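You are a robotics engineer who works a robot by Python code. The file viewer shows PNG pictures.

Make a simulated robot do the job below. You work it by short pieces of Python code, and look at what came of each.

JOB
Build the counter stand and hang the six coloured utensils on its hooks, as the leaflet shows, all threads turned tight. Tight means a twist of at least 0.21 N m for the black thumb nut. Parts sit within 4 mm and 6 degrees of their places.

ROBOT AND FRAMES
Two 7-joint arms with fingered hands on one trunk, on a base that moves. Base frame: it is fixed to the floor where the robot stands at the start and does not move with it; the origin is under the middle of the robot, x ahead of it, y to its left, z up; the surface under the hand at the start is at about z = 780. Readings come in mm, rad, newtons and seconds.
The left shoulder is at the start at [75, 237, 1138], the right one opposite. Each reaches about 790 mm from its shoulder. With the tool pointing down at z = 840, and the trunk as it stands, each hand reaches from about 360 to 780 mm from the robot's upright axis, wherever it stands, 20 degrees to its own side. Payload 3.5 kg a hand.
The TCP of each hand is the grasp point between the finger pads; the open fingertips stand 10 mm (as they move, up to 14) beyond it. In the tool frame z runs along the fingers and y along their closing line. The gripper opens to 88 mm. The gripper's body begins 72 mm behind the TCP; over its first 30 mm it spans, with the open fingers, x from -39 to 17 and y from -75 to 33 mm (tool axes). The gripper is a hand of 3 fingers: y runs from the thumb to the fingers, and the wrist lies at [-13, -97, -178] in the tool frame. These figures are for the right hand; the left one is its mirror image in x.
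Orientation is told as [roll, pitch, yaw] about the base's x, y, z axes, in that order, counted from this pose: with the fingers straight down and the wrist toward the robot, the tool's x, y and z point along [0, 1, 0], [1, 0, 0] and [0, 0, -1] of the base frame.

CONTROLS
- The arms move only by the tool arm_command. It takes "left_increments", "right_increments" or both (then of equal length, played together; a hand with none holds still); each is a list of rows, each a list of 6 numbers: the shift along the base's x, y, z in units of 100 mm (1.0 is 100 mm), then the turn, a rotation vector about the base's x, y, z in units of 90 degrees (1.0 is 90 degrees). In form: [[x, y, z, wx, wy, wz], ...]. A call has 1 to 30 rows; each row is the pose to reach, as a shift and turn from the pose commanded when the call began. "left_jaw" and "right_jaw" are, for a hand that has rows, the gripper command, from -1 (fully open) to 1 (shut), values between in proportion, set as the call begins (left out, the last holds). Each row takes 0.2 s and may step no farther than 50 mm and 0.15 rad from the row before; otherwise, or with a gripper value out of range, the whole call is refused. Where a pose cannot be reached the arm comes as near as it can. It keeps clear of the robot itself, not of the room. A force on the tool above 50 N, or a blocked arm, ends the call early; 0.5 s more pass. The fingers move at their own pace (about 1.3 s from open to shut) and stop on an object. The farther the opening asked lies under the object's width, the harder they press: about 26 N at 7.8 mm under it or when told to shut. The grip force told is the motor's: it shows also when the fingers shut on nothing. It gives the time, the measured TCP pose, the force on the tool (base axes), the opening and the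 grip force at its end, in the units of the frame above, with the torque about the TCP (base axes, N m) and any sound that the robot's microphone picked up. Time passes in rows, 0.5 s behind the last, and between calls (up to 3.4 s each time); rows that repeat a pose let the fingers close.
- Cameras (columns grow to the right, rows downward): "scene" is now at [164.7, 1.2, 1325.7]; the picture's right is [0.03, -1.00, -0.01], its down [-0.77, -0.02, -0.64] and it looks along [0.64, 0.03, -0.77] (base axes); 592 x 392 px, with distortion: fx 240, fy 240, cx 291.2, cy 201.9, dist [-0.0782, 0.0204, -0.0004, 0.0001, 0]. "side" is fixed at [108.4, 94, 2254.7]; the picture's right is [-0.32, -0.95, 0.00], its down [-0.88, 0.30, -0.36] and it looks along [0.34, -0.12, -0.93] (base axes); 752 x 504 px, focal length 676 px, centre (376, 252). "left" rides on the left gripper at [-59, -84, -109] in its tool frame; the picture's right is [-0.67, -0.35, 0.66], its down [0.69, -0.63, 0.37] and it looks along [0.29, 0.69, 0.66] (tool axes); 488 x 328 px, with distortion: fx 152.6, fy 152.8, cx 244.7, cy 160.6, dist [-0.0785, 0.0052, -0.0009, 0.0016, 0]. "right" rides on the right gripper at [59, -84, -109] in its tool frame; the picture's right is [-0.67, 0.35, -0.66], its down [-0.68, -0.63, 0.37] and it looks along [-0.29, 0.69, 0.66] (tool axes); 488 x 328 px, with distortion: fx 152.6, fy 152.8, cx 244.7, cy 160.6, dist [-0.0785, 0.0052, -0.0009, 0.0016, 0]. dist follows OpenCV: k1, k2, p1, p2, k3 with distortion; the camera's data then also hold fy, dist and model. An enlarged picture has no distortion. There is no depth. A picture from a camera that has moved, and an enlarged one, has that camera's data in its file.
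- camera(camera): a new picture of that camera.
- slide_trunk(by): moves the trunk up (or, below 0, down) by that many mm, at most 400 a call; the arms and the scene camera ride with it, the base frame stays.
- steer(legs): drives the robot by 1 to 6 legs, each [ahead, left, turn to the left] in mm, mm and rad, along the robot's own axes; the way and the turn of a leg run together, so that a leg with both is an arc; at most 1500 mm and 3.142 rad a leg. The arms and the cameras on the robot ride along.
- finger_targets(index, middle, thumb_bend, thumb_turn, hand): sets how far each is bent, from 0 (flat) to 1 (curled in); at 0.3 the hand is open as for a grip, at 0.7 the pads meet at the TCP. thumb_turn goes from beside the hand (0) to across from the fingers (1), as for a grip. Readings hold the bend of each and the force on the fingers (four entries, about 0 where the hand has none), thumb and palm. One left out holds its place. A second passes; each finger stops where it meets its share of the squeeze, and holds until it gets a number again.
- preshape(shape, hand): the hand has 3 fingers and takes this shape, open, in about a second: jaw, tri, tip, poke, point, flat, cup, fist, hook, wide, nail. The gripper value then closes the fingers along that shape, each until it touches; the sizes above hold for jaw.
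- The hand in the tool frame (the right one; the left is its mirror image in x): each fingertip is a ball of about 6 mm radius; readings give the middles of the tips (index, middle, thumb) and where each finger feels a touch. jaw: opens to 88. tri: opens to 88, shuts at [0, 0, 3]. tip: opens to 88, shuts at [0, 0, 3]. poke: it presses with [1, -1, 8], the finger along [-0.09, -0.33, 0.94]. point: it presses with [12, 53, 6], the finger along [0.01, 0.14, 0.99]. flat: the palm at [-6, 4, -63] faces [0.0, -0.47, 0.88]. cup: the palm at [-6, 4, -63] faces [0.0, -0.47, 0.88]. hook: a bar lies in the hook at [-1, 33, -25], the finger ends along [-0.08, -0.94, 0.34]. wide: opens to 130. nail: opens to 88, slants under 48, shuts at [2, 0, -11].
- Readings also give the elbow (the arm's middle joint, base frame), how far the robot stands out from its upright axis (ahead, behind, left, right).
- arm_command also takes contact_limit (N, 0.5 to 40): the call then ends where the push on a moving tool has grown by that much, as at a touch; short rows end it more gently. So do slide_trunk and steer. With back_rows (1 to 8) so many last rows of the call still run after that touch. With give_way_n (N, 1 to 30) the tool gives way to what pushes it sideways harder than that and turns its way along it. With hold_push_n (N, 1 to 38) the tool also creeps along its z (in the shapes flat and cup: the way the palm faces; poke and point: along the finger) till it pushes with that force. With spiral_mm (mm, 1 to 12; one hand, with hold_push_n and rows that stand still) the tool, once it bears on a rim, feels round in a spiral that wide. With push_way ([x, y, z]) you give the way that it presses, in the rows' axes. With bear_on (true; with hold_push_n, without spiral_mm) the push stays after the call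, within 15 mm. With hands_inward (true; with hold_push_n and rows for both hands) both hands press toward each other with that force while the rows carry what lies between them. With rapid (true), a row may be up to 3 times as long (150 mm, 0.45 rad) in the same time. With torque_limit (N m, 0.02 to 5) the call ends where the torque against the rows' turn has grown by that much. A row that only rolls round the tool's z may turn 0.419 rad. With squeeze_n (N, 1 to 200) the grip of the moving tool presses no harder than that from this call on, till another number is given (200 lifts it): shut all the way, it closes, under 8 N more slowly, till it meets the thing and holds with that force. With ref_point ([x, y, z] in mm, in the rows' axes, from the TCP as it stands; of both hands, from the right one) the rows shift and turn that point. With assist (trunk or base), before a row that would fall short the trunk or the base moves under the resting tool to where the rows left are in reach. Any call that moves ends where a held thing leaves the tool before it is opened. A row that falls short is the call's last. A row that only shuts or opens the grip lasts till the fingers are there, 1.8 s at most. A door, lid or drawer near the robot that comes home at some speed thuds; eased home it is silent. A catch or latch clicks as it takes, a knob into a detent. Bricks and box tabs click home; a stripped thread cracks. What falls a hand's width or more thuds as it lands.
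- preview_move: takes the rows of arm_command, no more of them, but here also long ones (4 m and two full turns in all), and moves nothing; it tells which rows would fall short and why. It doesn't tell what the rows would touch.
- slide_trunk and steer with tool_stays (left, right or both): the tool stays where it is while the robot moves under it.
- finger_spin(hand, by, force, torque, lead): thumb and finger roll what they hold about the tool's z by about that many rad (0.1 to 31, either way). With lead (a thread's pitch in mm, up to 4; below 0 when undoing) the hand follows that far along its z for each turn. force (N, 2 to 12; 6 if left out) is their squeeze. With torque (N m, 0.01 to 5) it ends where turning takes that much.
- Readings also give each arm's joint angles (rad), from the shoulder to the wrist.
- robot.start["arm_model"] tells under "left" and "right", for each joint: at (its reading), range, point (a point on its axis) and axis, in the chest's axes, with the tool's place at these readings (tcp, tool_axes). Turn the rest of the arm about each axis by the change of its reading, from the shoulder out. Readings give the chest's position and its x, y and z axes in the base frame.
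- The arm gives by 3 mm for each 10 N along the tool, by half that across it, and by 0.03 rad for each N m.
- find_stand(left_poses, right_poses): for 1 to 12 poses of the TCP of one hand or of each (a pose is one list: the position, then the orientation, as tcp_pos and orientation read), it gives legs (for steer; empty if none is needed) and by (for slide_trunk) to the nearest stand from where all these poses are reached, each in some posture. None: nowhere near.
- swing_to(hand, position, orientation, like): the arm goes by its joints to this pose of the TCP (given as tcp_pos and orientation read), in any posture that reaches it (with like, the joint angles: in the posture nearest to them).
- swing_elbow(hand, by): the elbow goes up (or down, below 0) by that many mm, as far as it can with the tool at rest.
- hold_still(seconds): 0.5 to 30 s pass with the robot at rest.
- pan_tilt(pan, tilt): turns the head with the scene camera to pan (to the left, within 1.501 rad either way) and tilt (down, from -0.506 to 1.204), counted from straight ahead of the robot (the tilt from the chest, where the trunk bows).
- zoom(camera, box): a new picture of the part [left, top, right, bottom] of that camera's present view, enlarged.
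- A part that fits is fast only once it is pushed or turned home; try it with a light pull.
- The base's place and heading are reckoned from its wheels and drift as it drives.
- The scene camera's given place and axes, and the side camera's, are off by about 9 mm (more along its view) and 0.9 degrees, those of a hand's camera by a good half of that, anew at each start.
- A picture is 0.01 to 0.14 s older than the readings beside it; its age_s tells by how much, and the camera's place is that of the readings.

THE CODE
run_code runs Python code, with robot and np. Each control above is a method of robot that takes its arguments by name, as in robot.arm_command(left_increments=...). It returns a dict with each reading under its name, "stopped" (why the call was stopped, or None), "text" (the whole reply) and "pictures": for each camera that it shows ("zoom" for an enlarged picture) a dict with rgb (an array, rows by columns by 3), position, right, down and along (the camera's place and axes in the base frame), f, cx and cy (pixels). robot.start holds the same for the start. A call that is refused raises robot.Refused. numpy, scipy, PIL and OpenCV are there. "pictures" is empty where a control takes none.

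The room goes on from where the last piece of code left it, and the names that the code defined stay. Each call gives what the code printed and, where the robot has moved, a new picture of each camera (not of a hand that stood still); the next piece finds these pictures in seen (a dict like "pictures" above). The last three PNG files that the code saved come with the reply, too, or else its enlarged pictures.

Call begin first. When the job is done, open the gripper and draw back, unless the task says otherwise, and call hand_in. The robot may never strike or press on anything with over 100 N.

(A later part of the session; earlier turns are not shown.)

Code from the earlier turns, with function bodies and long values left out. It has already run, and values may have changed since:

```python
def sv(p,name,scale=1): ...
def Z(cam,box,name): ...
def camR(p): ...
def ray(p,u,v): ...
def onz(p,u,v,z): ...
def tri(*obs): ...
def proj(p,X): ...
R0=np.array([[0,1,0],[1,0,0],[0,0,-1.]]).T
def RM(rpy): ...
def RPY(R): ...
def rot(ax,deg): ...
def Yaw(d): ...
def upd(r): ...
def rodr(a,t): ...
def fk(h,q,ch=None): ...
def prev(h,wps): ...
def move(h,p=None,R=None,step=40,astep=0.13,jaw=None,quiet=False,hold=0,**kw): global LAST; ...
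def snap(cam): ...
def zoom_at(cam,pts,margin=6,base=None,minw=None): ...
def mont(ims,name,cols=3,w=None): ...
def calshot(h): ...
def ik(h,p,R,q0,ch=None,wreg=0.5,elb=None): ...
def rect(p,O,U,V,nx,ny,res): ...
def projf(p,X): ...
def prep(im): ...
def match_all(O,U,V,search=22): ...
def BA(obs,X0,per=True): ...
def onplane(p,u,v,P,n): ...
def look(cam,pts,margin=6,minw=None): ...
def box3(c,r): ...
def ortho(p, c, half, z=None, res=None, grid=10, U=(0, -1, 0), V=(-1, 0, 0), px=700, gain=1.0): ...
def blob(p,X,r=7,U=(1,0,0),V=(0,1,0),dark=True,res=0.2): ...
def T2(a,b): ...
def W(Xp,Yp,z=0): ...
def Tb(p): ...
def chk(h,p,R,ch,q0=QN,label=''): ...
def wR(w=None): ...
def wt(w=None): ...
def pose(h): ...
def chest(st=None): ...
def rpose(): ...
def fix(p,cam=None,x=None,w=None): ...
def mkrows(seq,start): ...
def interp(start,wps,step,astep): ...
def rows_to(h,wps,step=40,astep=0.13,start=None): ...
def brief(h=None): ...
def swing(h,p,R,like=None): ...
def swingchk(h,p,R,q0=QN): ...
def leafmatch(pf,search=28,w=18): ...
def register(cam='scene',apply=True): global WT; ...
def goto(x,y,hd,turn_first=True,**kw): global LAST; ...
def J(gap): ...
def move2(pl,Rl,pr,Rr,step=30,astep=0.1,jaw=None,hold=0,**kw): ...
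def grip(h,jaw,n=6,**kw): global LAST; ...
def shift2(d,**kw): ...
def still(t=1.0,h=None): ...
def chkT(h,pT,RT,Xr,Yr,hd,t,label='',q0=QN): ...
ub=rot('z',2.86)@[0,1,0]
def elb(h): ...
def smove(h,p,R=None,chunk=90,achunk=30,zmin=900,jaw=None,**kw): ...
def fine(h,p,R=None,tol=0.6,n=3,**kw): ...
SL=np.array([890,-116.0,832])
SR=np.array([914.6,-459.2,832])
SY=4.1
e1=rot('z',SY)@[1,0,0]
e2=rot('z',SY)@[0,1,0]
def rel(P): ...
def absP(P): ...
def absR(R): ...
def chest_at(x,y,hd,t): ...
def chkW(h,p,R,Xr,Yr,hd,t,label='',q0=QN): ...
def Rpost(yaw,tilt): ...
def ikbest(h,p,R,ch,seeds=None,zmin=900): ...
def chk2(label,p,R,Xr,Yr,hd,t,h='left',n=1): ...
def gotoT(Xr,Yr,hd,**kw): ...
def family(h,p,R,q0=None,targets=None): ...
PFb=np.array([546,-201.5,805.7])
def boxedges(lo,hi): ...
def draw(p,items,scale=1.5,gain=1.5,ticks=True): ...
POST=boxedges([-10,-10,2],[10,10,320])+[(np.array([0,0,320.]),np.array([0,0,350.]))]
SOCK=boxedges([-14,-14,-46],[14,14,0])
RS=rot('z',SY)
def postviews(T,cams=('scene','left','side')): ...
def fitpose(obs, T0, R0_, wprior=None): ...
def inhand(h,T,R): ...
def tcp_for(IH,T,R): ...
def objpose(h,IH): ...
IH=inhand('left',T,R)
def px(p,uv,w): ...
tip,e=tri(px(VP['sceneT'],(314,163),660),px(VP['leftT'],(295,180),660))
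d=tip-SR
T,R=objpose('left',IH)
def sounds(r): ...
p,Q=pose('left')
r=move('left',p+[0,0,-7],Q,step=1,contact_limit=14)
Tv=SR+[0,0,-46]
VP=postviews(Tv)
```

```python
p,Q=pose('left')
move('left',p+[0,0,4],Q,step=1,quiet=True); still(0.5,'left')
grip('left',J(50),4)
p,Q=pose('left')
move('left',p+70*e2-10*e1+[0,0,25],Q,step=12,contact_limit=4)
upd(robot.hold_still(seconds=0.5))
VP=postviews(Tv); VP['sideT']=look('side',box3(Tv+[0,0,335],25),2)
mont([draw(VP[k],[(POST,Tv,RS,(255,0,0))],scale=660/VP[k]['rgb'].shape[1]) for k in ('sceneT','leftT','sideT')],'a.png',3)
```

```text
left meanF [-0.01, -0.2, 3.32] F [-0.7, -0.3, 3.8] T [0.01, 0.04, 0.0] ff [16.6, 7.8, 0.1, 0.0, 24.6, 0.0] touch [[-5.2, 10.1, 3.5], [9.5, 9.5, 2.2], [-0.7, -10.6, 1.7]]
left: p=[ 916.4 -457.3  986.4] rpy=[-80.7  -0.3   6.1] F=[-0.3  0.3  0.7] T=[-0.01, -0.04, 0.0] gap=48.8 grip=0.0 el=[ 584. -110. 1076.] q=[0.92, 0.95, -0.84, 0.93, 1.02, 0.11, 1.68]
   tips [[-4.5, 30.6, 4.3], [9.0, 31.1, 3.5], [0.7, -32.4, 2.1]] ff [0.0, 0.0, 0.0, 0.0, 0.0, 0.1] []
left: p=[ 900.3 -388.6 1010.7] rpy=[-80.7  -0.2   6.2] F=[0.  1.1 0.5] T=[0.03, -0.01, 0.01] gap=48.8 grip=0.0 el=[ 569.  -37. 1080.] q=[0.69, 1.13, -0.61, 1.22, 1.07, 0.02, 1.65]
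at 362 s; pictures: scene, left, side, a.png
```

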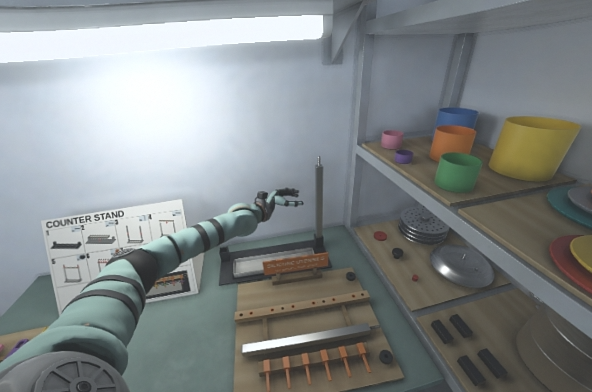

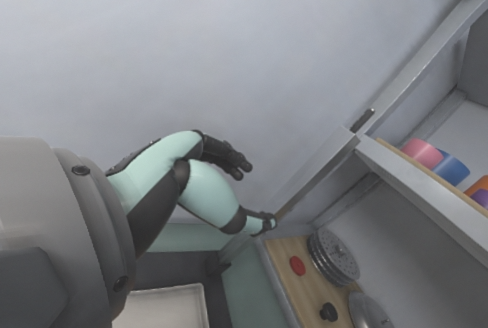

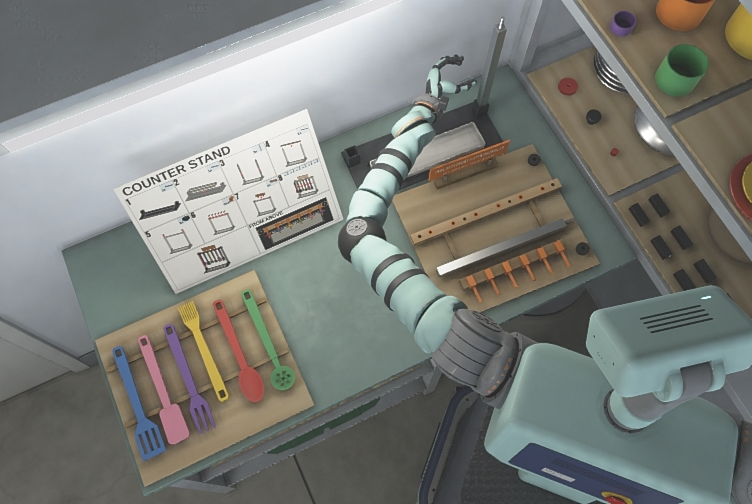

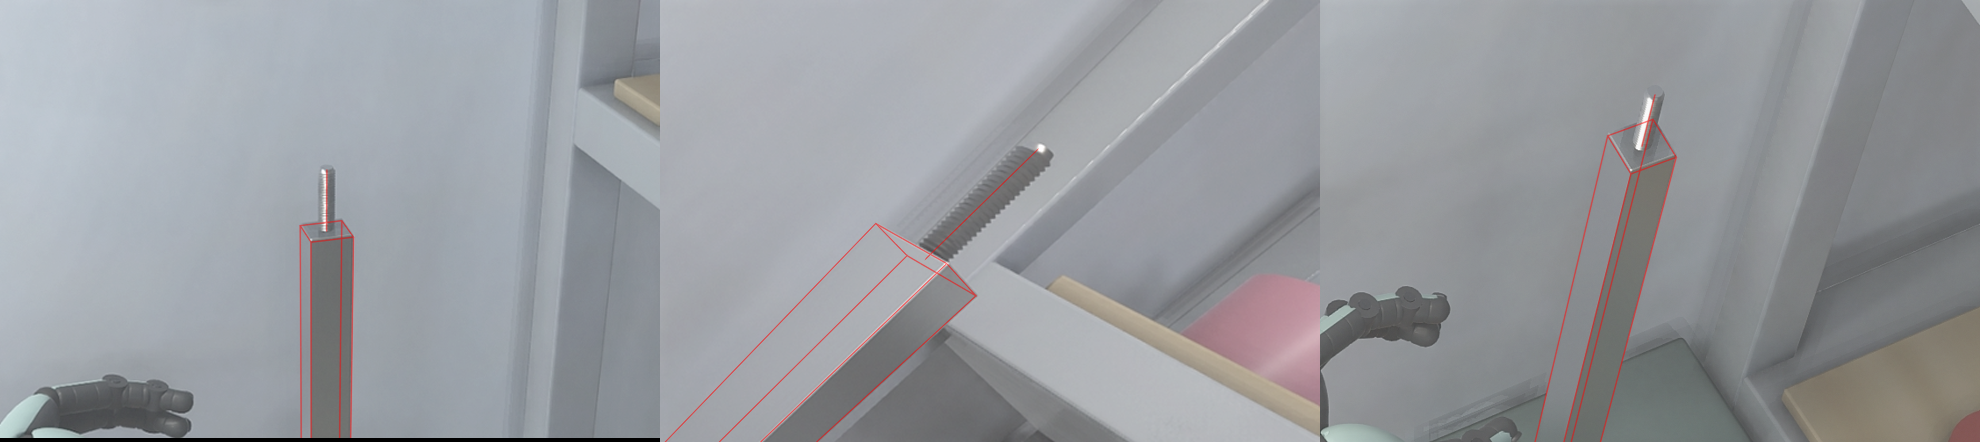

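```python
smove('left',[780,-400,1080],Rpost(SY,15))
PG=PFb-192*ub
q=swingchk('left',PG+[30,0,110],Yaw(2.86),[0.8,0.95,-0.9,2.1,1.4,-2.3,2.6])
```

```text
left: p=[ 781.1 -401.3 1078.8] rpy=[-75.2   0.2   4.3] F=[ 0.  -0.6  0.1] T=[-0.01, 0.02, 0.0] gap=48.9 grip=0.0 el=[ 524.   -6. 1018.] q=[0.37, 0.96, -0.01, 1.88, 0.84, -0.77, 2.01]
[0.98, 0.96, -1.0, 2.16, 1.62, -2.49, 2.91] 0.03727063782594749
  tcp [ 780. -397. 1082.] el [ 524.   -3. 1015.] wr [ 670. -230. 1114.]
  tcp [ 733. -438. 1034.] el [ 538.  -24. 1021.] wr [ 644. -274. 1114.]
  tcp [ 684. -458.  991.] el [ 551.  -44. 1030.] wr [ 615. -312. 1113.]
  tcp [ 640. -457.  954.] el [ 562.  -64. 1040.] wr [ 582. -342. 1111.]
  tcp [ 608. -440.  928.] el [ 572.  -82. 1053.] wr [ 550. -364. 1107.]
  tcp [ 590. -416.  915.] el [ 581. -100. 1067.] wr [ 518. -378. 1101.]
  tcp [ 586. -393.  916.] el [ 588. -116. 1083.] wr [ 488. -385. 1093.]
at 364 s; pictures: scene, left, side
```

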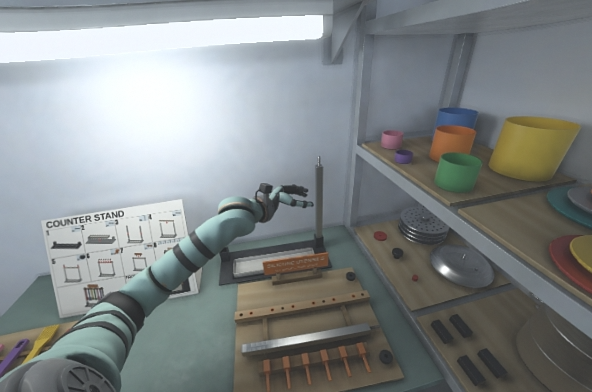

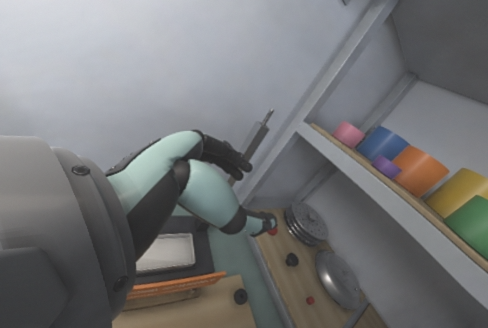

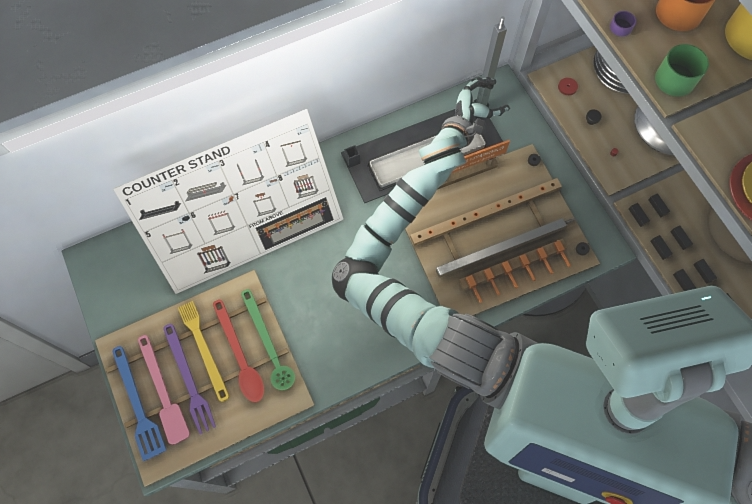

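```python
Rp=rot('z',2.86)@rot('x',-5)@R0
q,e=ik('left',PG+[20,10,100],Rp,[0.75,0.95,-0.8,2.1,1.4,-2.3,2.6],wreg=2); print(np.round(q,2))
swing('left',PG+[20,10,100],Rp,q)
smove('left',PG+[0,3,35],Rp,jaw=J(30),chunk=45)
fine('left',PG+[0,3,35],Rp,tol=1)
r=move('left',PG+[0,0,3],Rp,step=6,contact_limit=4)
if not r['stopped']:
    grip('left',1.0,6,squeeze_n=200)
    p,R=pose('left')
    move('left',p+[3,0,58],R,step=6,contact_limit=12)
    still(1,'left')
```

```text
[ 0.8  0.9 -0.9  2.2  1.5 -2.5  2.9]
left: p=[ 575.8 -383.7  906.2] rpy=[-4.8 -0.1  3. ] F=[-0.4 -0.1  0.4] T=[0.03, 0.03, 0.02] gap=48.9 grip=0.1 el=[ 577.  -94. 1056.] q=[0.82, 0.97, -0.9, 2.26, 1.48, -2.46, 2.89]
left: p=[ 555.7 -390.1  841.3] rpy=[-5.2  0.1  2.6] F=[0.2 0.  0.6] T=[0.02, 0.02, 0.0] gap=31.0 grip=0.1 el=[ 555.  -93. 1016.] q=[0.71, 0.87, -0.99, 2.18, 1.19, -2.32, 2.82]
left: p=[ 554.3 -389.9  837.6] rpy=[-4.8 -0.1  3.2] F=[ 1.2  0.5 -0.3] T=[0.03, 0.0, 0.07] gap=28.8 grip=0.0 el=[ 552.  -97. 1015.] q=[0.71, 0.86, -1.0, 2.17, 1.19, -2.34, 2.83]
left: p=[ 556.1 -392.2  810.2] rpy=[-5.2  0.2  2.5] F=[-0.3 -0.6  0.1] T=[-0.02, -0.01, 0.03] gap=28.8 grip=0.0 el=[ 548.  -96. 1004.] q=[0.69, 0.84, -1.04, 2.1, 1.05, -2.2, 2.75]
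left: p=[ 556.2 -392.3  810.2] rpy=[-5.2  0.2  2.5] F=[-0.1 -0.7 -0.5] T=[0.0, -0.01, 0.0] gap=13.4 grip=26.4 el=[ 548.  -96. 1004.] q=[0.69, 0.84, -1.04, 2.1, 1.05, -2.2, 2.75]
   tips [[-2.9, 12.5, 2.7], [8.9, 14.1, 3.0], [-0.3, -12.8, 2.6]] ff [15.8, 8.1, 0.0, 0.0, 24.1, 0.1] [('left_touch', [[-2.5, 9.9, 2.7], [8.5, 10.0, 2.8], [0.4, -9.6, 2.1]])]
left: p=[ 558.8 -391.8  868.1] rpy=[-5.3  0.2  2.5] F=[-0.5  0.5 -3.1] T=[-0.05, 0.02, 0.02] gap=13.3 grip=25.4 el=[ 561.  -97. 1027.] q=[0.76, 0.89, -0.95, 2.22, 1.32, -2.42, 2.87]
left meanF [0.05, 0.37, -1.86] F [0.0, -1.3, -1.7] T [-0.05, 0.0, 0.04] ff [16.3, 8.0, 0.1, 0.0, 24.3, 0.1] touch [[-2.9, 10.1, 3.2], [9.5, 9.5, 2.7], [0.3, -9.7, 2.4]]
at 377 s; pictures: scene, left, side
```

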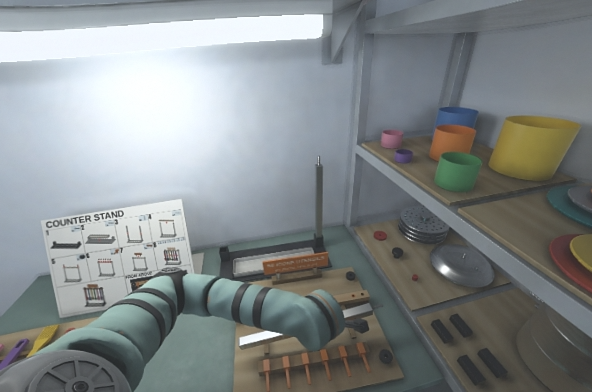

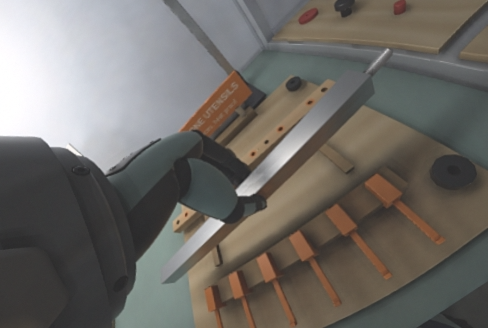

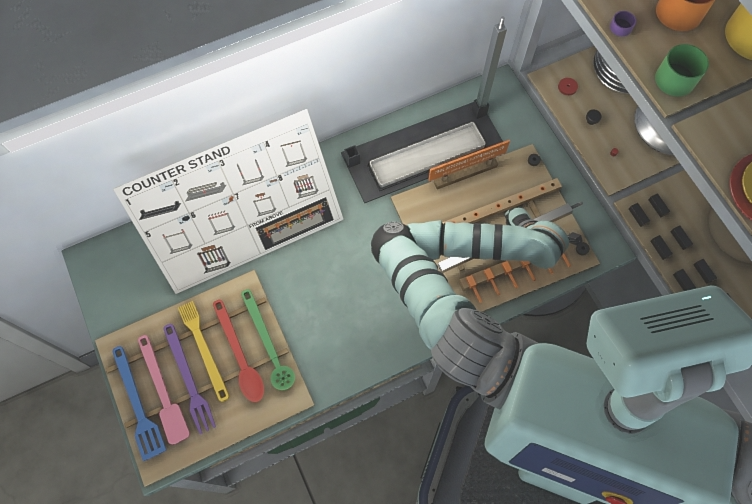

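```python
wps=[([620,-400,935],rot('z',3)@rot('x',-20)@R0),([670,-410,1030],rot('z',3)@rot('x',-44)@R0),([720,-425,1115],rot('z',3)@rot('x',-70)@R0),([810,-420,1120],Rpost(SY,2))]
t=prev('left',wps); print(t)
if t.startswith('every'):
    for p,R in wps:
        r=smove('left',p,R,step=25,astep=0.09)
        if r['stopped']: break
wps=[([840,-380,1115],Rpost(25,2)),([850,-290,1110],Rpost(60,2)),([850,-190,1100],Rpost(SY+90,2)),(SL+[0,0,250],Rpost(SY+90,2)),(SL+[0,0,146],Rpost(SY+90,2))]
print(prev('left',wps))
family('left',SL+[0,0,200],Rpost(SY+90,2),[0.6,0.7,0,1.3,1.4,1.4,0.3],[-1.2,-.8,-.4,0,.4]);
```

```text
every row is in reach
left fingertips at the last pose, as now bent (base frame): [[820.0, -415.0, 1123.0], [820.0, -415.0, 1111.0], [794.0, -416.0, 1120.0]]
left: p=[ 620.4 -398.9  935. ] rpy=[-19.9   0.3   2.9] F=[-0.4 -0.2 -2.6] T=[-0.04, 0.0, 0.02] gap=13.5 grip=25.9 el=[ 570.  -52. 1066.] q=[0.71, 1.08, -0.71, 2.24, 1.16, -1.98, 2.59]
left: p=[ 670.6 -408.8 1028. ] rpy=[-44.2   0.1   2.9] F=[ 0.   0.3 -0.7] T=[-0.07, 0.02, -0.02] gap=13.5 grip=25.3 el=[ 559.   -1. 1100.] q=[0.58, 1.25, -0.41, 2.23, 1.0, -1.43, 2.45]
left: p=[ 720.2 -424.7 1115.5] rpy=[-70.    0.1   3.2] F=[-0.6  0.3 -2.3] T=[-0.04, -0.01, -0.02] gap=13.5 grip=26.3 el=[ 550.    8. 1076.] q=[0.48, 1.18, -0.17, 2.1, 0.81, -1.0, 2.41]
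left: p=[ 810.4 -419.5 1121.1] rpy=[-87.7  -0.1   3.9] F=[ 0.  -0.4 -1.4] T=[0.0, 0.0, 0.0] gap=13.0 grip=25.6 el=[ 545.  -20. 1040.] q=[0.49, 1.03, -0.14, 1.73, 0.66, -0.47, 2.2]
every row is in reach
left fingertips at the last pose, as now bent (base frame): [[888.0, -94.0, 979.0], [887.0, -94.0, 968.0], [889.0, -121.0, 975.0]]
err 0.0 [0.91, 1.4, -1.2, 1.58, 2.42, 2.23, -0.35] el(T) [ 573.  -74. 1151.] marg 0.44
err 0.0 [0.65, 1.3, -0.8, 1.57, 2.23, 2.23, -0.53] el(T) [ 561.  -61. 1108.] marg 0.63
err 0.0 [0.46, 1.11, -0.4, 1.56, 2.02, 2.13, -0.71] el(T) [ 540.  -61. 1049.] marg 0.73
err 0.0 [0.38, 0.79, 0.0, 1.56, 1.81, 1.86, -0.86] el(T) [502. -93. 976.] marg 0.96
err 0.0 [0.46, 0.41, 0.4, 1.56, 1.64, 1.43, -0.93] el(T) [ 455. -173.  925.] marg 0.81
at 386 s; pictures: scene, left, side
```

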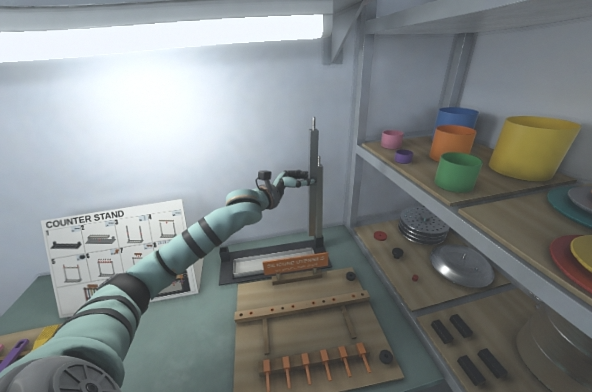

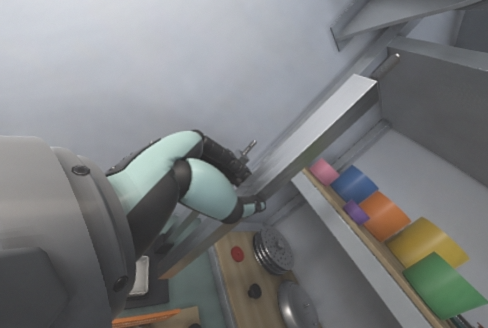

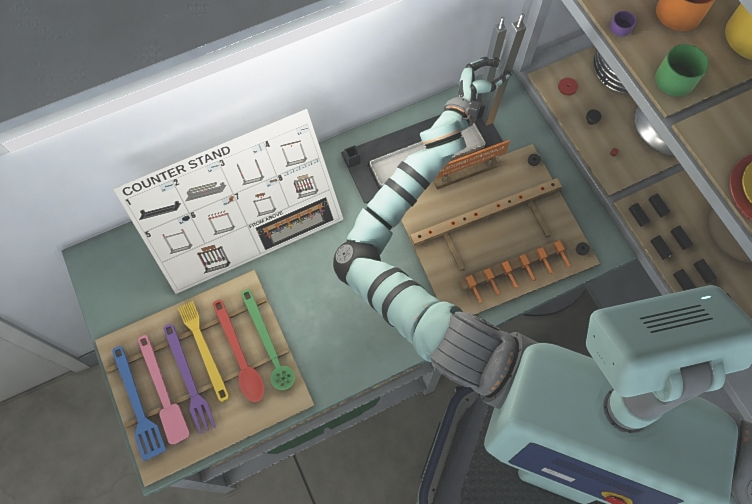

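```python
for p,R in wps[:-1]+[(SL+[0,0,218],Rpost(SY+90,2))]:
    r=smove('left',p,R,step=25,astep=0.09)
    if r['stopped']: break
upd(robot.pan_tilt(pan=0.9,tilt=0.45)); still(1.5,'left')
Tp=SL+[0,0,24]
VP=postviews(Tp)
mont([draw(v,[(POST,Tp,RS,(255,0,0)),(SOCK,SL,RS,(0,255,0))],scale=660/v['rgb'].shape[1]) for v in VP.values()],'a.png',3); print(list(VP))
```

```text
left: p=[ 839.4 -378.9 1113.8] rpy=[-88.    0.2  25.2] F=[ 0.2  0.3 -1.7] T=[0.03, 0.0, -0.03] gap=12.9 grip=26.2 el=[516. -61. 976.] q=[0.45, 0.74, 0.07, 1.82, 0.28, -0.87, 2.42]
left: p=[ 847.8 -289.6 1110. ] rpy=[-87.9  -0.2  60.1] F=[ 0.9 -0.4 -1. ] T=[0.01, 0.01, -0.04] gap=12.6 grip=26.2 el=[ 478. -128.  930.] q=[0.49, 0.43, 0.2, 1.9, -0.25, -1.34, 2.64]
left: p=[ 849.9 -189.  1100.5] rpy=[-87.7  -0.3  94. ] F=[ 0.  -0.7 -2.6] T=[0.01, 0.03, 0.0] gap=12.6 grip=26.1 el=[ 467. -194.  931.] q=[0.61, 0.24, 0.39, 1.74, -0.78, -1.55, 2.82]
left: p=[ 891.4 -117.9 1079.7] rpy=[-88.2   0.4  94. ] F=[-0.5  0.4 -1.8] T=[0.02, 0.0, 0.01] gap=12.6 grip=25.8 el=[ 479. -155.  933.] q=[0.56, 0.34, 0.53, 1.64, -0.73, -1.35, 2.81]
left: p=[ 888.8 -117.7 1050.5] rpy=[-88.3  -0.2  94.1] F=[-0.8  0.4 -2. ] T=[-0.01, 0.01, 0.01] gap=12.6 grip=26.0 el=[ 465. -161.  926.] q=[0.53, 0.28, 0.56, 1.6, -0.83, -1.27, 2.85]
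left meanF [-0.09, 0.07, -2.15] F [0.3, 0.8, -2.5] T [-0.03, 0.01, 0.03] ff [16.0, 7.4, 0.0, 0.1, 23.6, 0.0] touch [[-1.4, 10.4, 2.7], [10.5, 9.5, 2.5], [2.9, -10.3, 1.9]]
['sceneB', 'sceneT', 'leftB', 'leftT', 'sideB']
at 398 s; pictures: scene, left, side, a.png
```

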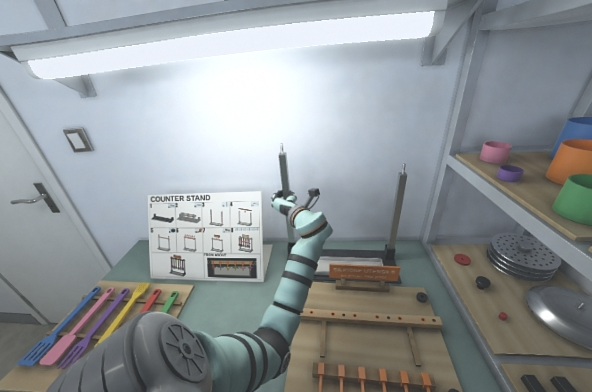

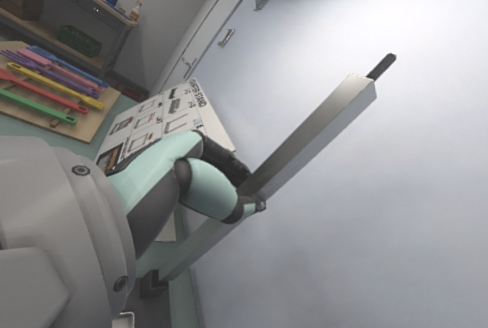

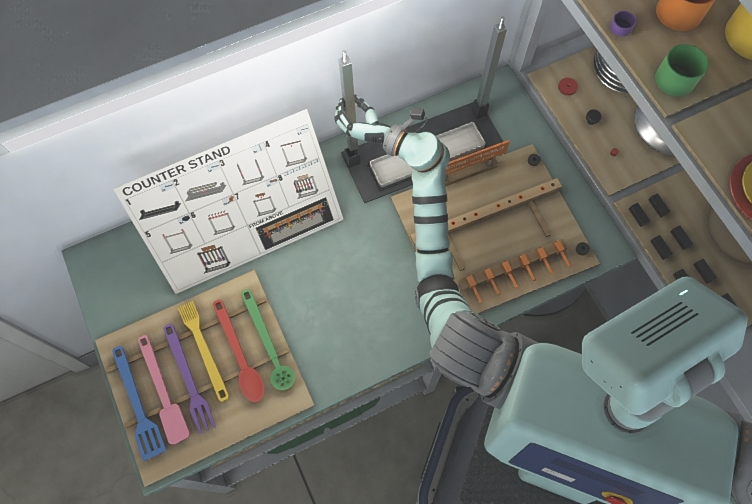

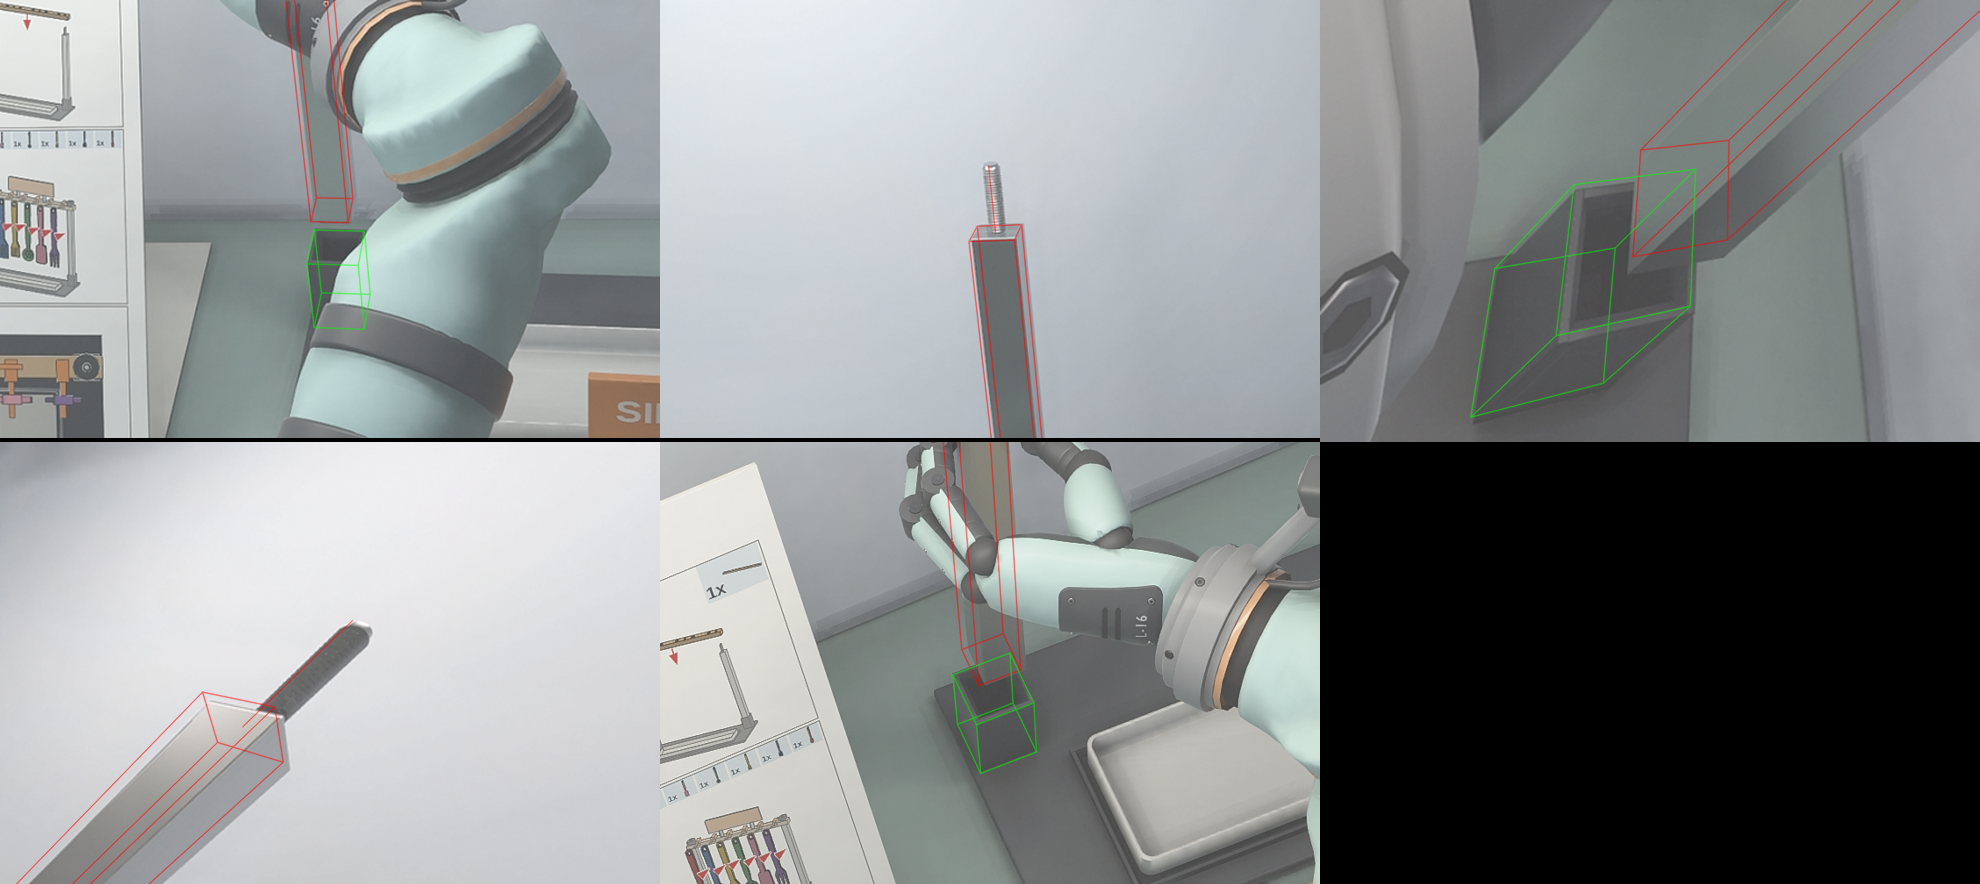

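```python
p,Q=pose('left')
tg=p+2.0*e2+[0,0,-20]
move('left',tg,Q,step=4,contact_limit=4); fine('left',tg,Q); still(0.5,'left')
Tp=SL+[0,0,4]
VP=postviews(Tp)
mont([draw(VP[k],[(POST,Tp,RS,(255,0,0)),(SOCK,SL,RS,(0,255,0))],scale=660/VP[k]['rgb'].shape[1]) for k in('sceneB','leftB','sideB')],'a.png',3)
```

```text
left: p=[ 888.1 -114.9 1030. ] rpy=[-88.3  -0.1  94.1] F=[ 0.2  0.  -1.9] T=[-0.01, -0.03, -0.03] gap=12.6 grip=26.4 el=[ 459. -156.  919.] q=[0.51, 0.27, 0.56, 1.58, -0.86, -1.24, 2.89]
left: p=[ 886.8 -115.4 1031.5] rpy=[-88.1  -0.2  94. ] F=[-0.3 -0.3 -2. ] T=[-0.01, 0.02, 0.01] gap=12.6 grip=26.4 el=[ 458. -156.  918.] q=[0.51, 0.27, 0.56, 1.58, -0.86, -1.25, 2.89]
left meanF [0.04, -0.07, -2.19] F [-0.5, 0.3, -1.6] T [0.01, 0.01, 0.0] ff [16.1, 7.3, 0.0, 0.0, 23.5, 0.0] touch [[-1.6, 9.7, 2.9], [10.7, 9.9, 3.0], [2.0, -10.1, 1.6]]
at 401 s; pictures: scene, left, side, a.png
```

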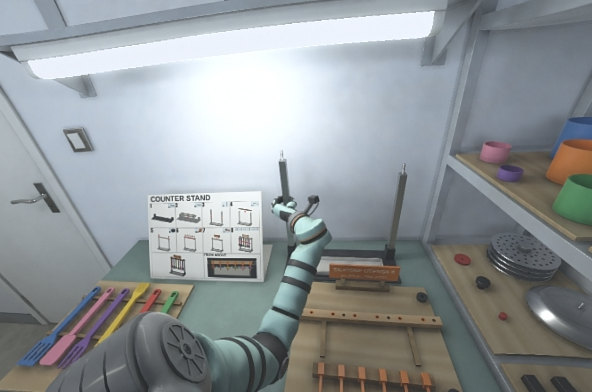

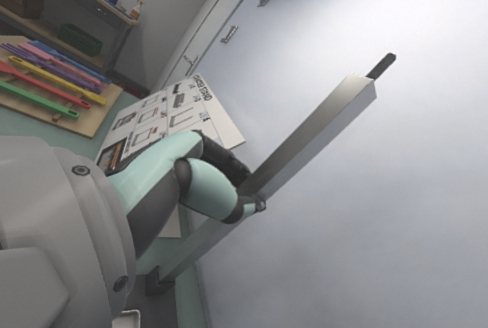

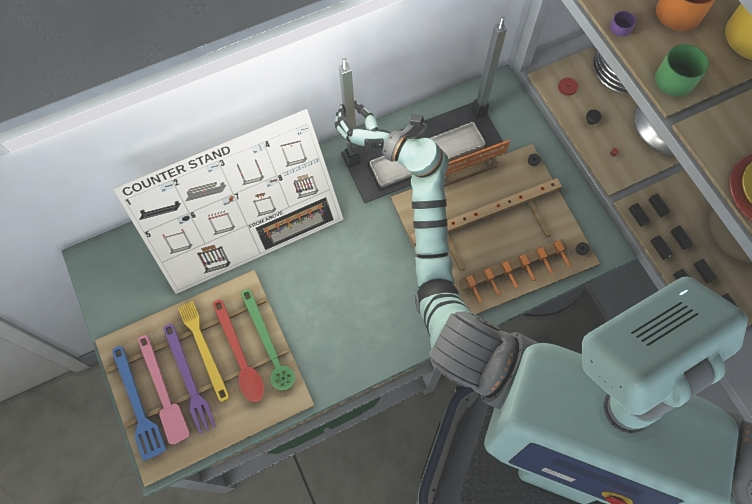

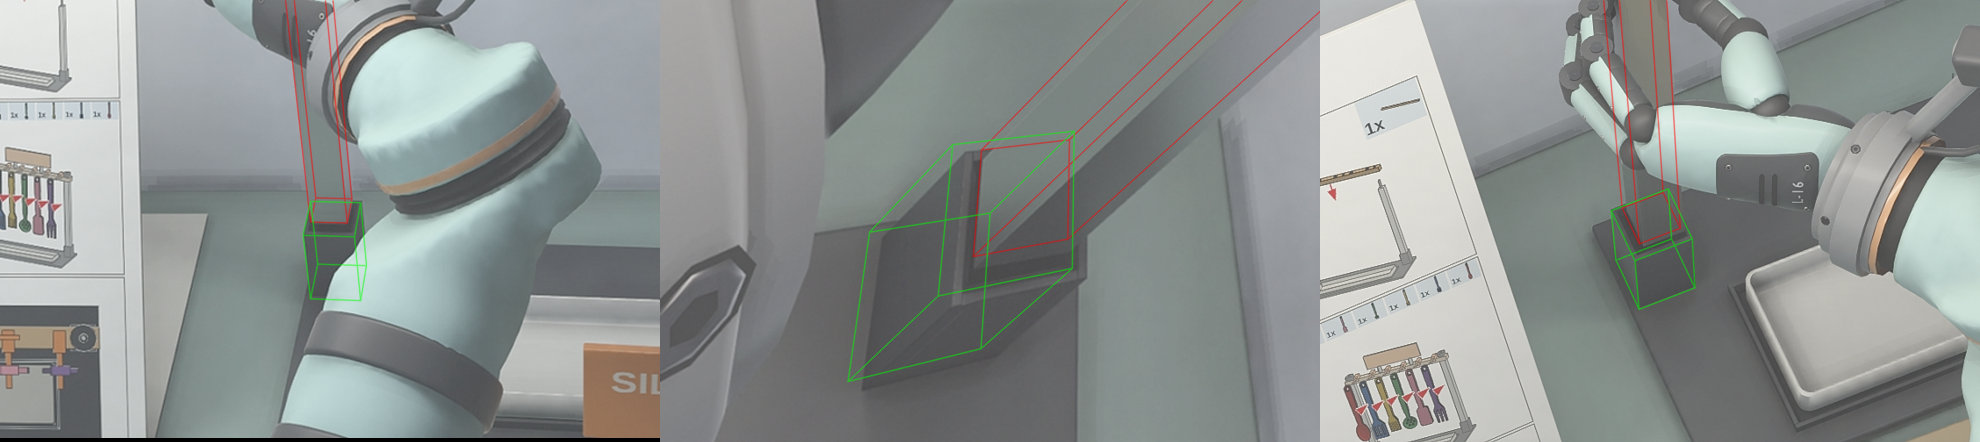

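```python
p,Q=pose('left')
move('left',p+2.6*e1+[0,0,0],Q,step=2)
p,Q=pose('left')
r=move('left',p+[0,0,-18],Q,step=2,contact_limit=4)
still(0.5,'left')
Tp=SL+[0,0,pose('left')[0][2]-1026.5]
VP=postviews(Tp)
mont([draw(VP[k],[(POST,Tp,RS,(255,0,0))],scale=660/VP[k]['rgb'].shape[1]) for k in VP],'a.png',3)
```

```text
left: p=[ 889.8 -115.  1031.7] rpy=[-88.2  -0.2  94.1] F=[ 0.4  0.4 -2.2] T=[-0.02, -0.01, 0.01] gap=12.6 grip=26.1 el=[ 459. -158.  918.] q=[0.52, 0.28, 0.56, 1.57, -0.86, -1.24, 2.89]
left: p=[ 890.2 -114.6 1025.8] rpy=[-88.2  -0.2  94.1] F=[-0.4  0.1  0.4] T=[0.0, 0.01, 0.02] gap=13.3 grip=26.4 el=[ 456. -167.  920.] q=[0.53, 0.24, 0.6, 1.56, -0.92, -1.19, 2.88]
STOPPED: stopped in row 5 (left hand): the force on the tool changed by as much as was asked; the commanded pose now lies on the row's line, as far along as the tool got
left meanF [-0.21, 0.52, -0.16] F [0.6, 0.1, -0.4] T [0.01, 0.01, -0.01] ff [15.8, 8.2, 0.0, 0.0, 24.0, 0.1] touch [[-1.6, 10.8, 3.2], [9.4, 10.3, 3.1], [2.0, -10.3, 1.9]]
at 404 s; pictures: scene, left, side, a.png
```

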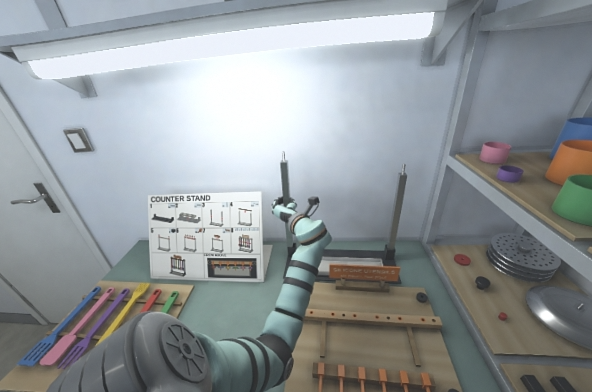

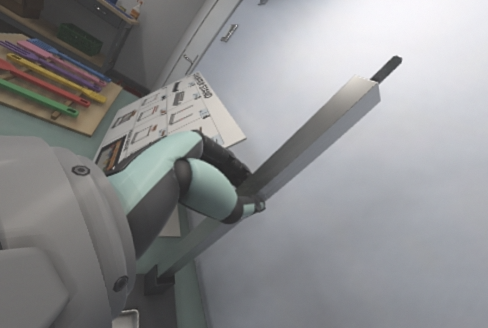

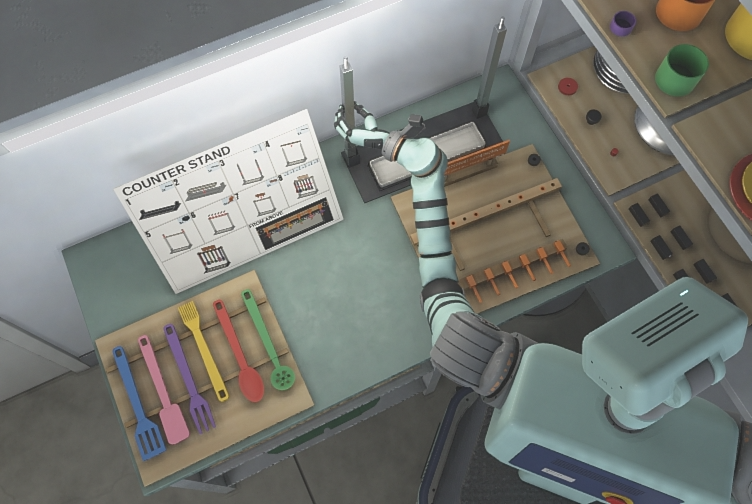

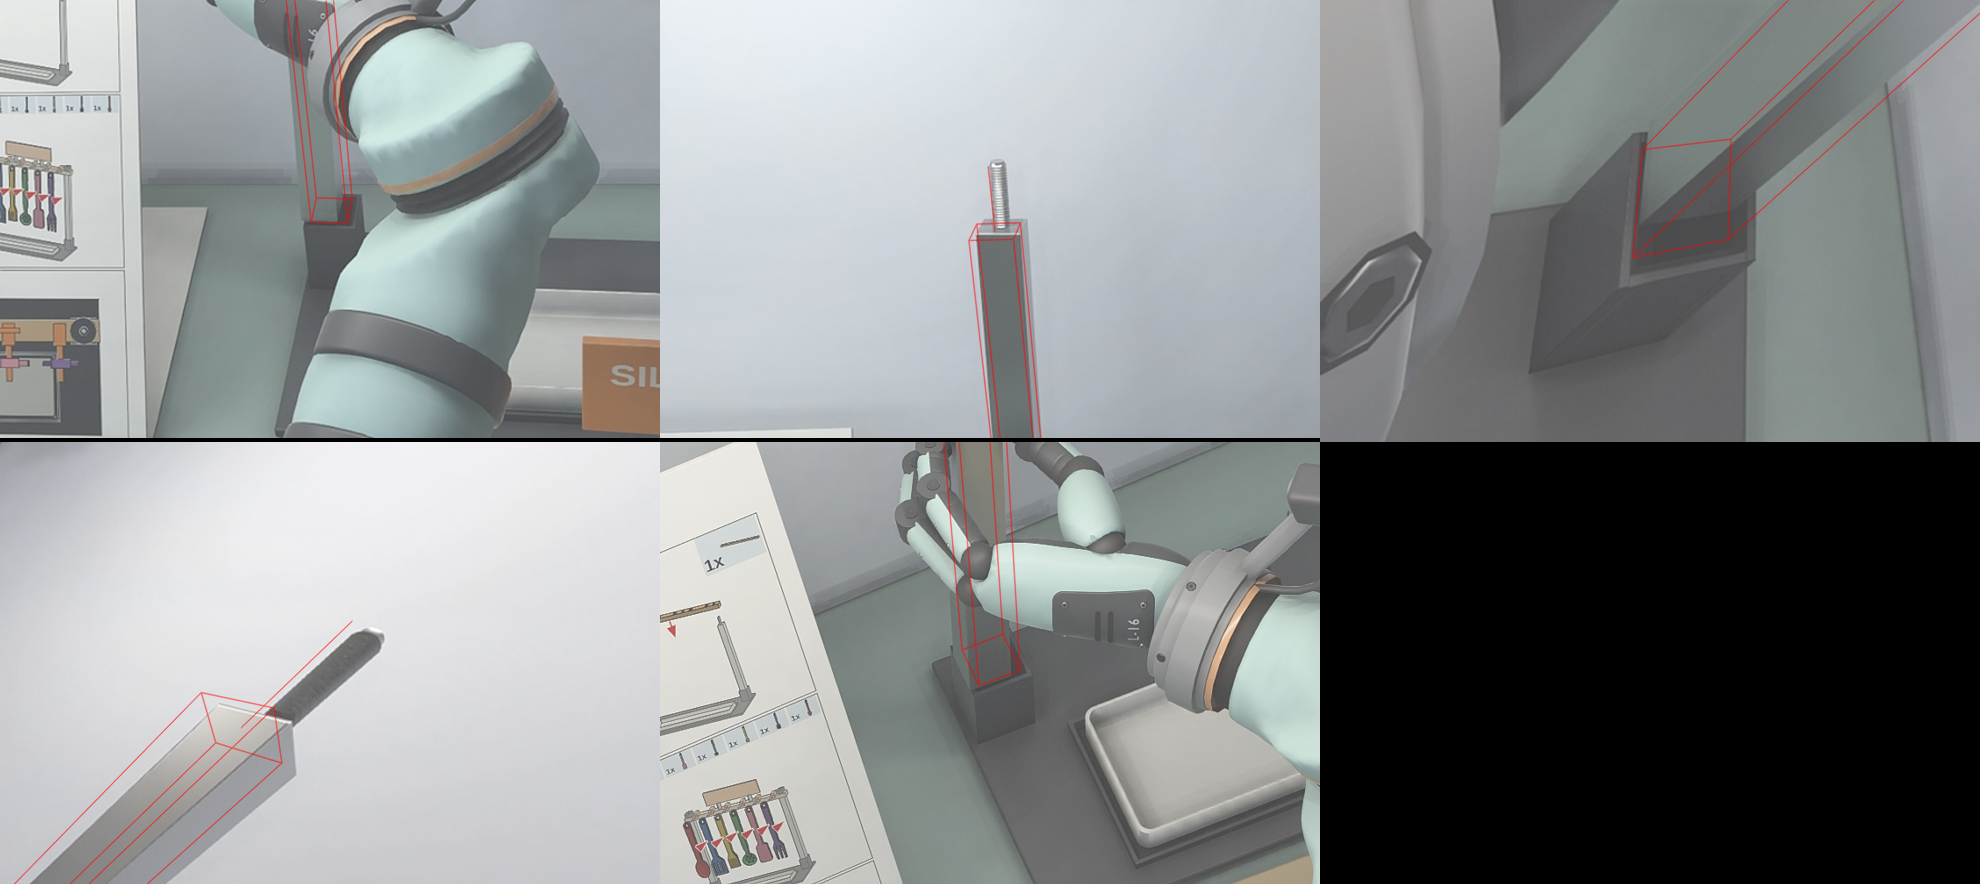

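```python
p,Q=pose('left')
move('left',p+[0,0,4],Q,step=2,quiet=True)
move('left',p+[0,0,4]-3.5*e2,Q,step=2); still(1,'left')
Tp=SL+[0,0,2]
VP=postviews(Tp)
mont([draw(VP[k],[(POST,Tp,RS,(255,0,0)),(SOCK,SL,RS,(0,255,0))],scale=660/VP[k]['rgb'].shape[1]) for k in('sceneB','leftB','sideB')]+[draw(VP[k],[],scale=660/VP[k]['rgb'].shape[1]) for k in('sceneB','leftB','sideB')],'a.png',3)
```

```text
left: p=[ 890.7 -118.2 1030.5] rpy=[-88.2  -0.2  94.1] F=[ 0.3 -0.6 -1.8] T=[-0.01, 0.0, -0.01] gap=13.4 grip=26.3 el=[ 456. -170.  923.] q=[0.54, 0.24, 0.6, 1.56, -0.92, -1.19, 2.87]
left meanF [-0.16, 0.1, -1.85] F [-0.3, 0.4, -2.2] T [0.02, 0.01, -0.02] ff [16.1, 7.6, 0.1, 0.0, 23.9, 0.0] touch [[-2.2, 10.0, 2.7], [10.6, 10.1, 3.5], [1.9, -10.7, 1.8]]
at 407 s; pictures: scene, left, side, a.png
```

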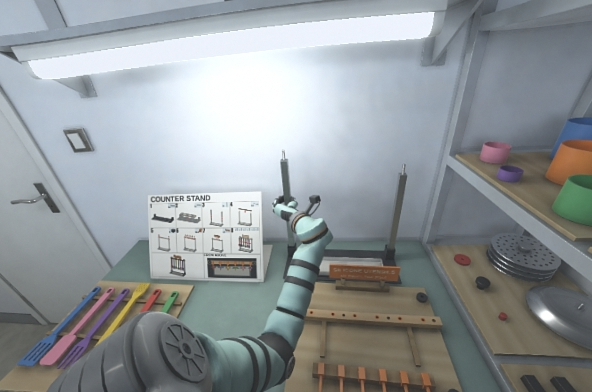

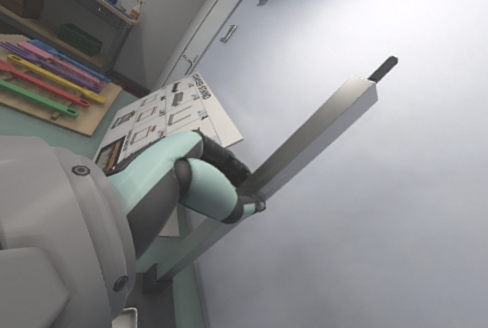

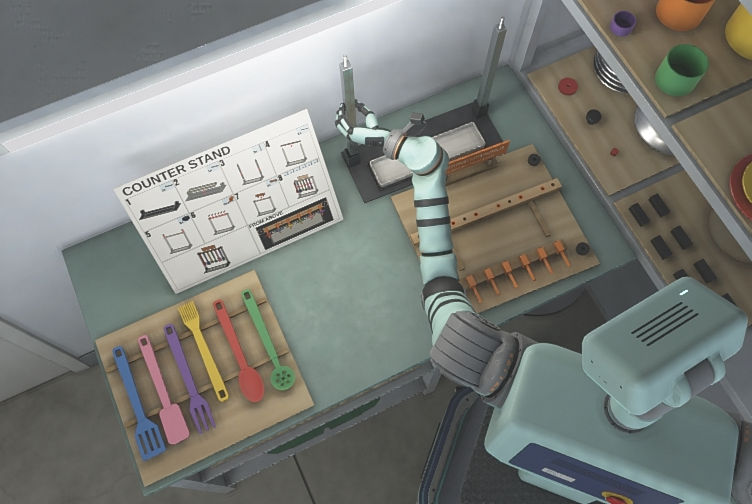

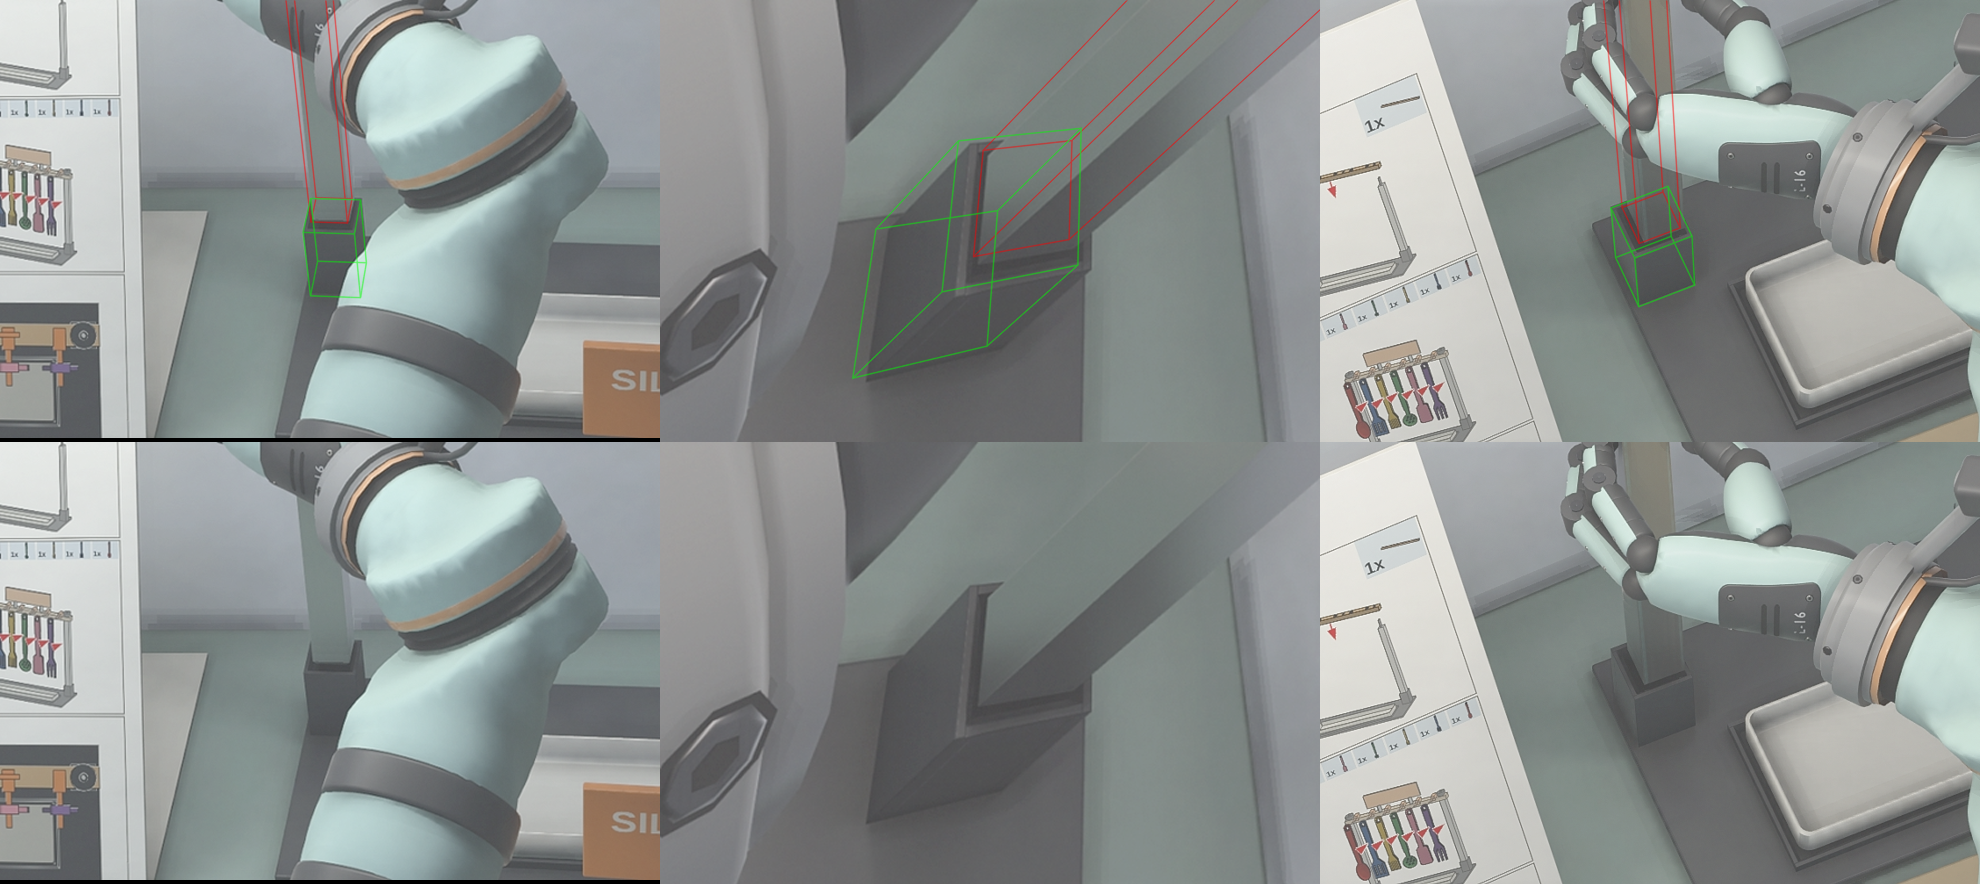

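```python
p,Q=pose('left')
r=move('left',p+[0,0,-18],Q,step=2,contact_limit=5)
if not r['stopped']:
    p,Q=pose('left')
    r=move('left',p+1.0*e2-1.0*e1+[0,0,-36],Q,step=2,contact_limit=9); print(sounds(r))
still(0.5,'left')
Tp=SL+[0,0,-46]
VP=postviews(Tp)
mont([draw(VP[k],[(POST,Tp,RS,(255,0,0))],scale=660/VP[k]['rgb'].shape[1]) for k in VP],'a.png',3)
```

```text
left: p=[ 891.  -117.7 1012.4] rpy=[-88.2  -0.2  94.1] F=[-0.6  0.2 -1.9] T=[-0.02, 0.0, 0.01] gap=13.4 grip=26.0 el=[ 451. -169.  917.] q=[0.52, 0.23, 0.6, 1.52, -0.96, -1.18, 2.93]
left: p=[ 889.4 -116.4  979.5] rpy=[-88.5  -0.3  94.1] F=[ 0.9 -0.8  5.4] T=[0.03, -0.01, -0.03] gap=13.4 grip=26.1 el=[ 439. -179.  914.] q=[0.52, 0.18, 0.65, 1.46, -1.1, -1.08, 3.01]
[]
left meanF [0.19, 0.78, 6.64] F [0.3, 2.0, 5.8] T [0.08, 0.01, 0.03] ff [16.3, 7.7, 0.1, 0.0, 23.1, 0.1] touch [[-2.8, 9.3, 2.8], [9.7, 10.8, 2.4], [1.1, -9.4, 1.9]]
at 413 s; pictures: scene, left, side, a.png
```

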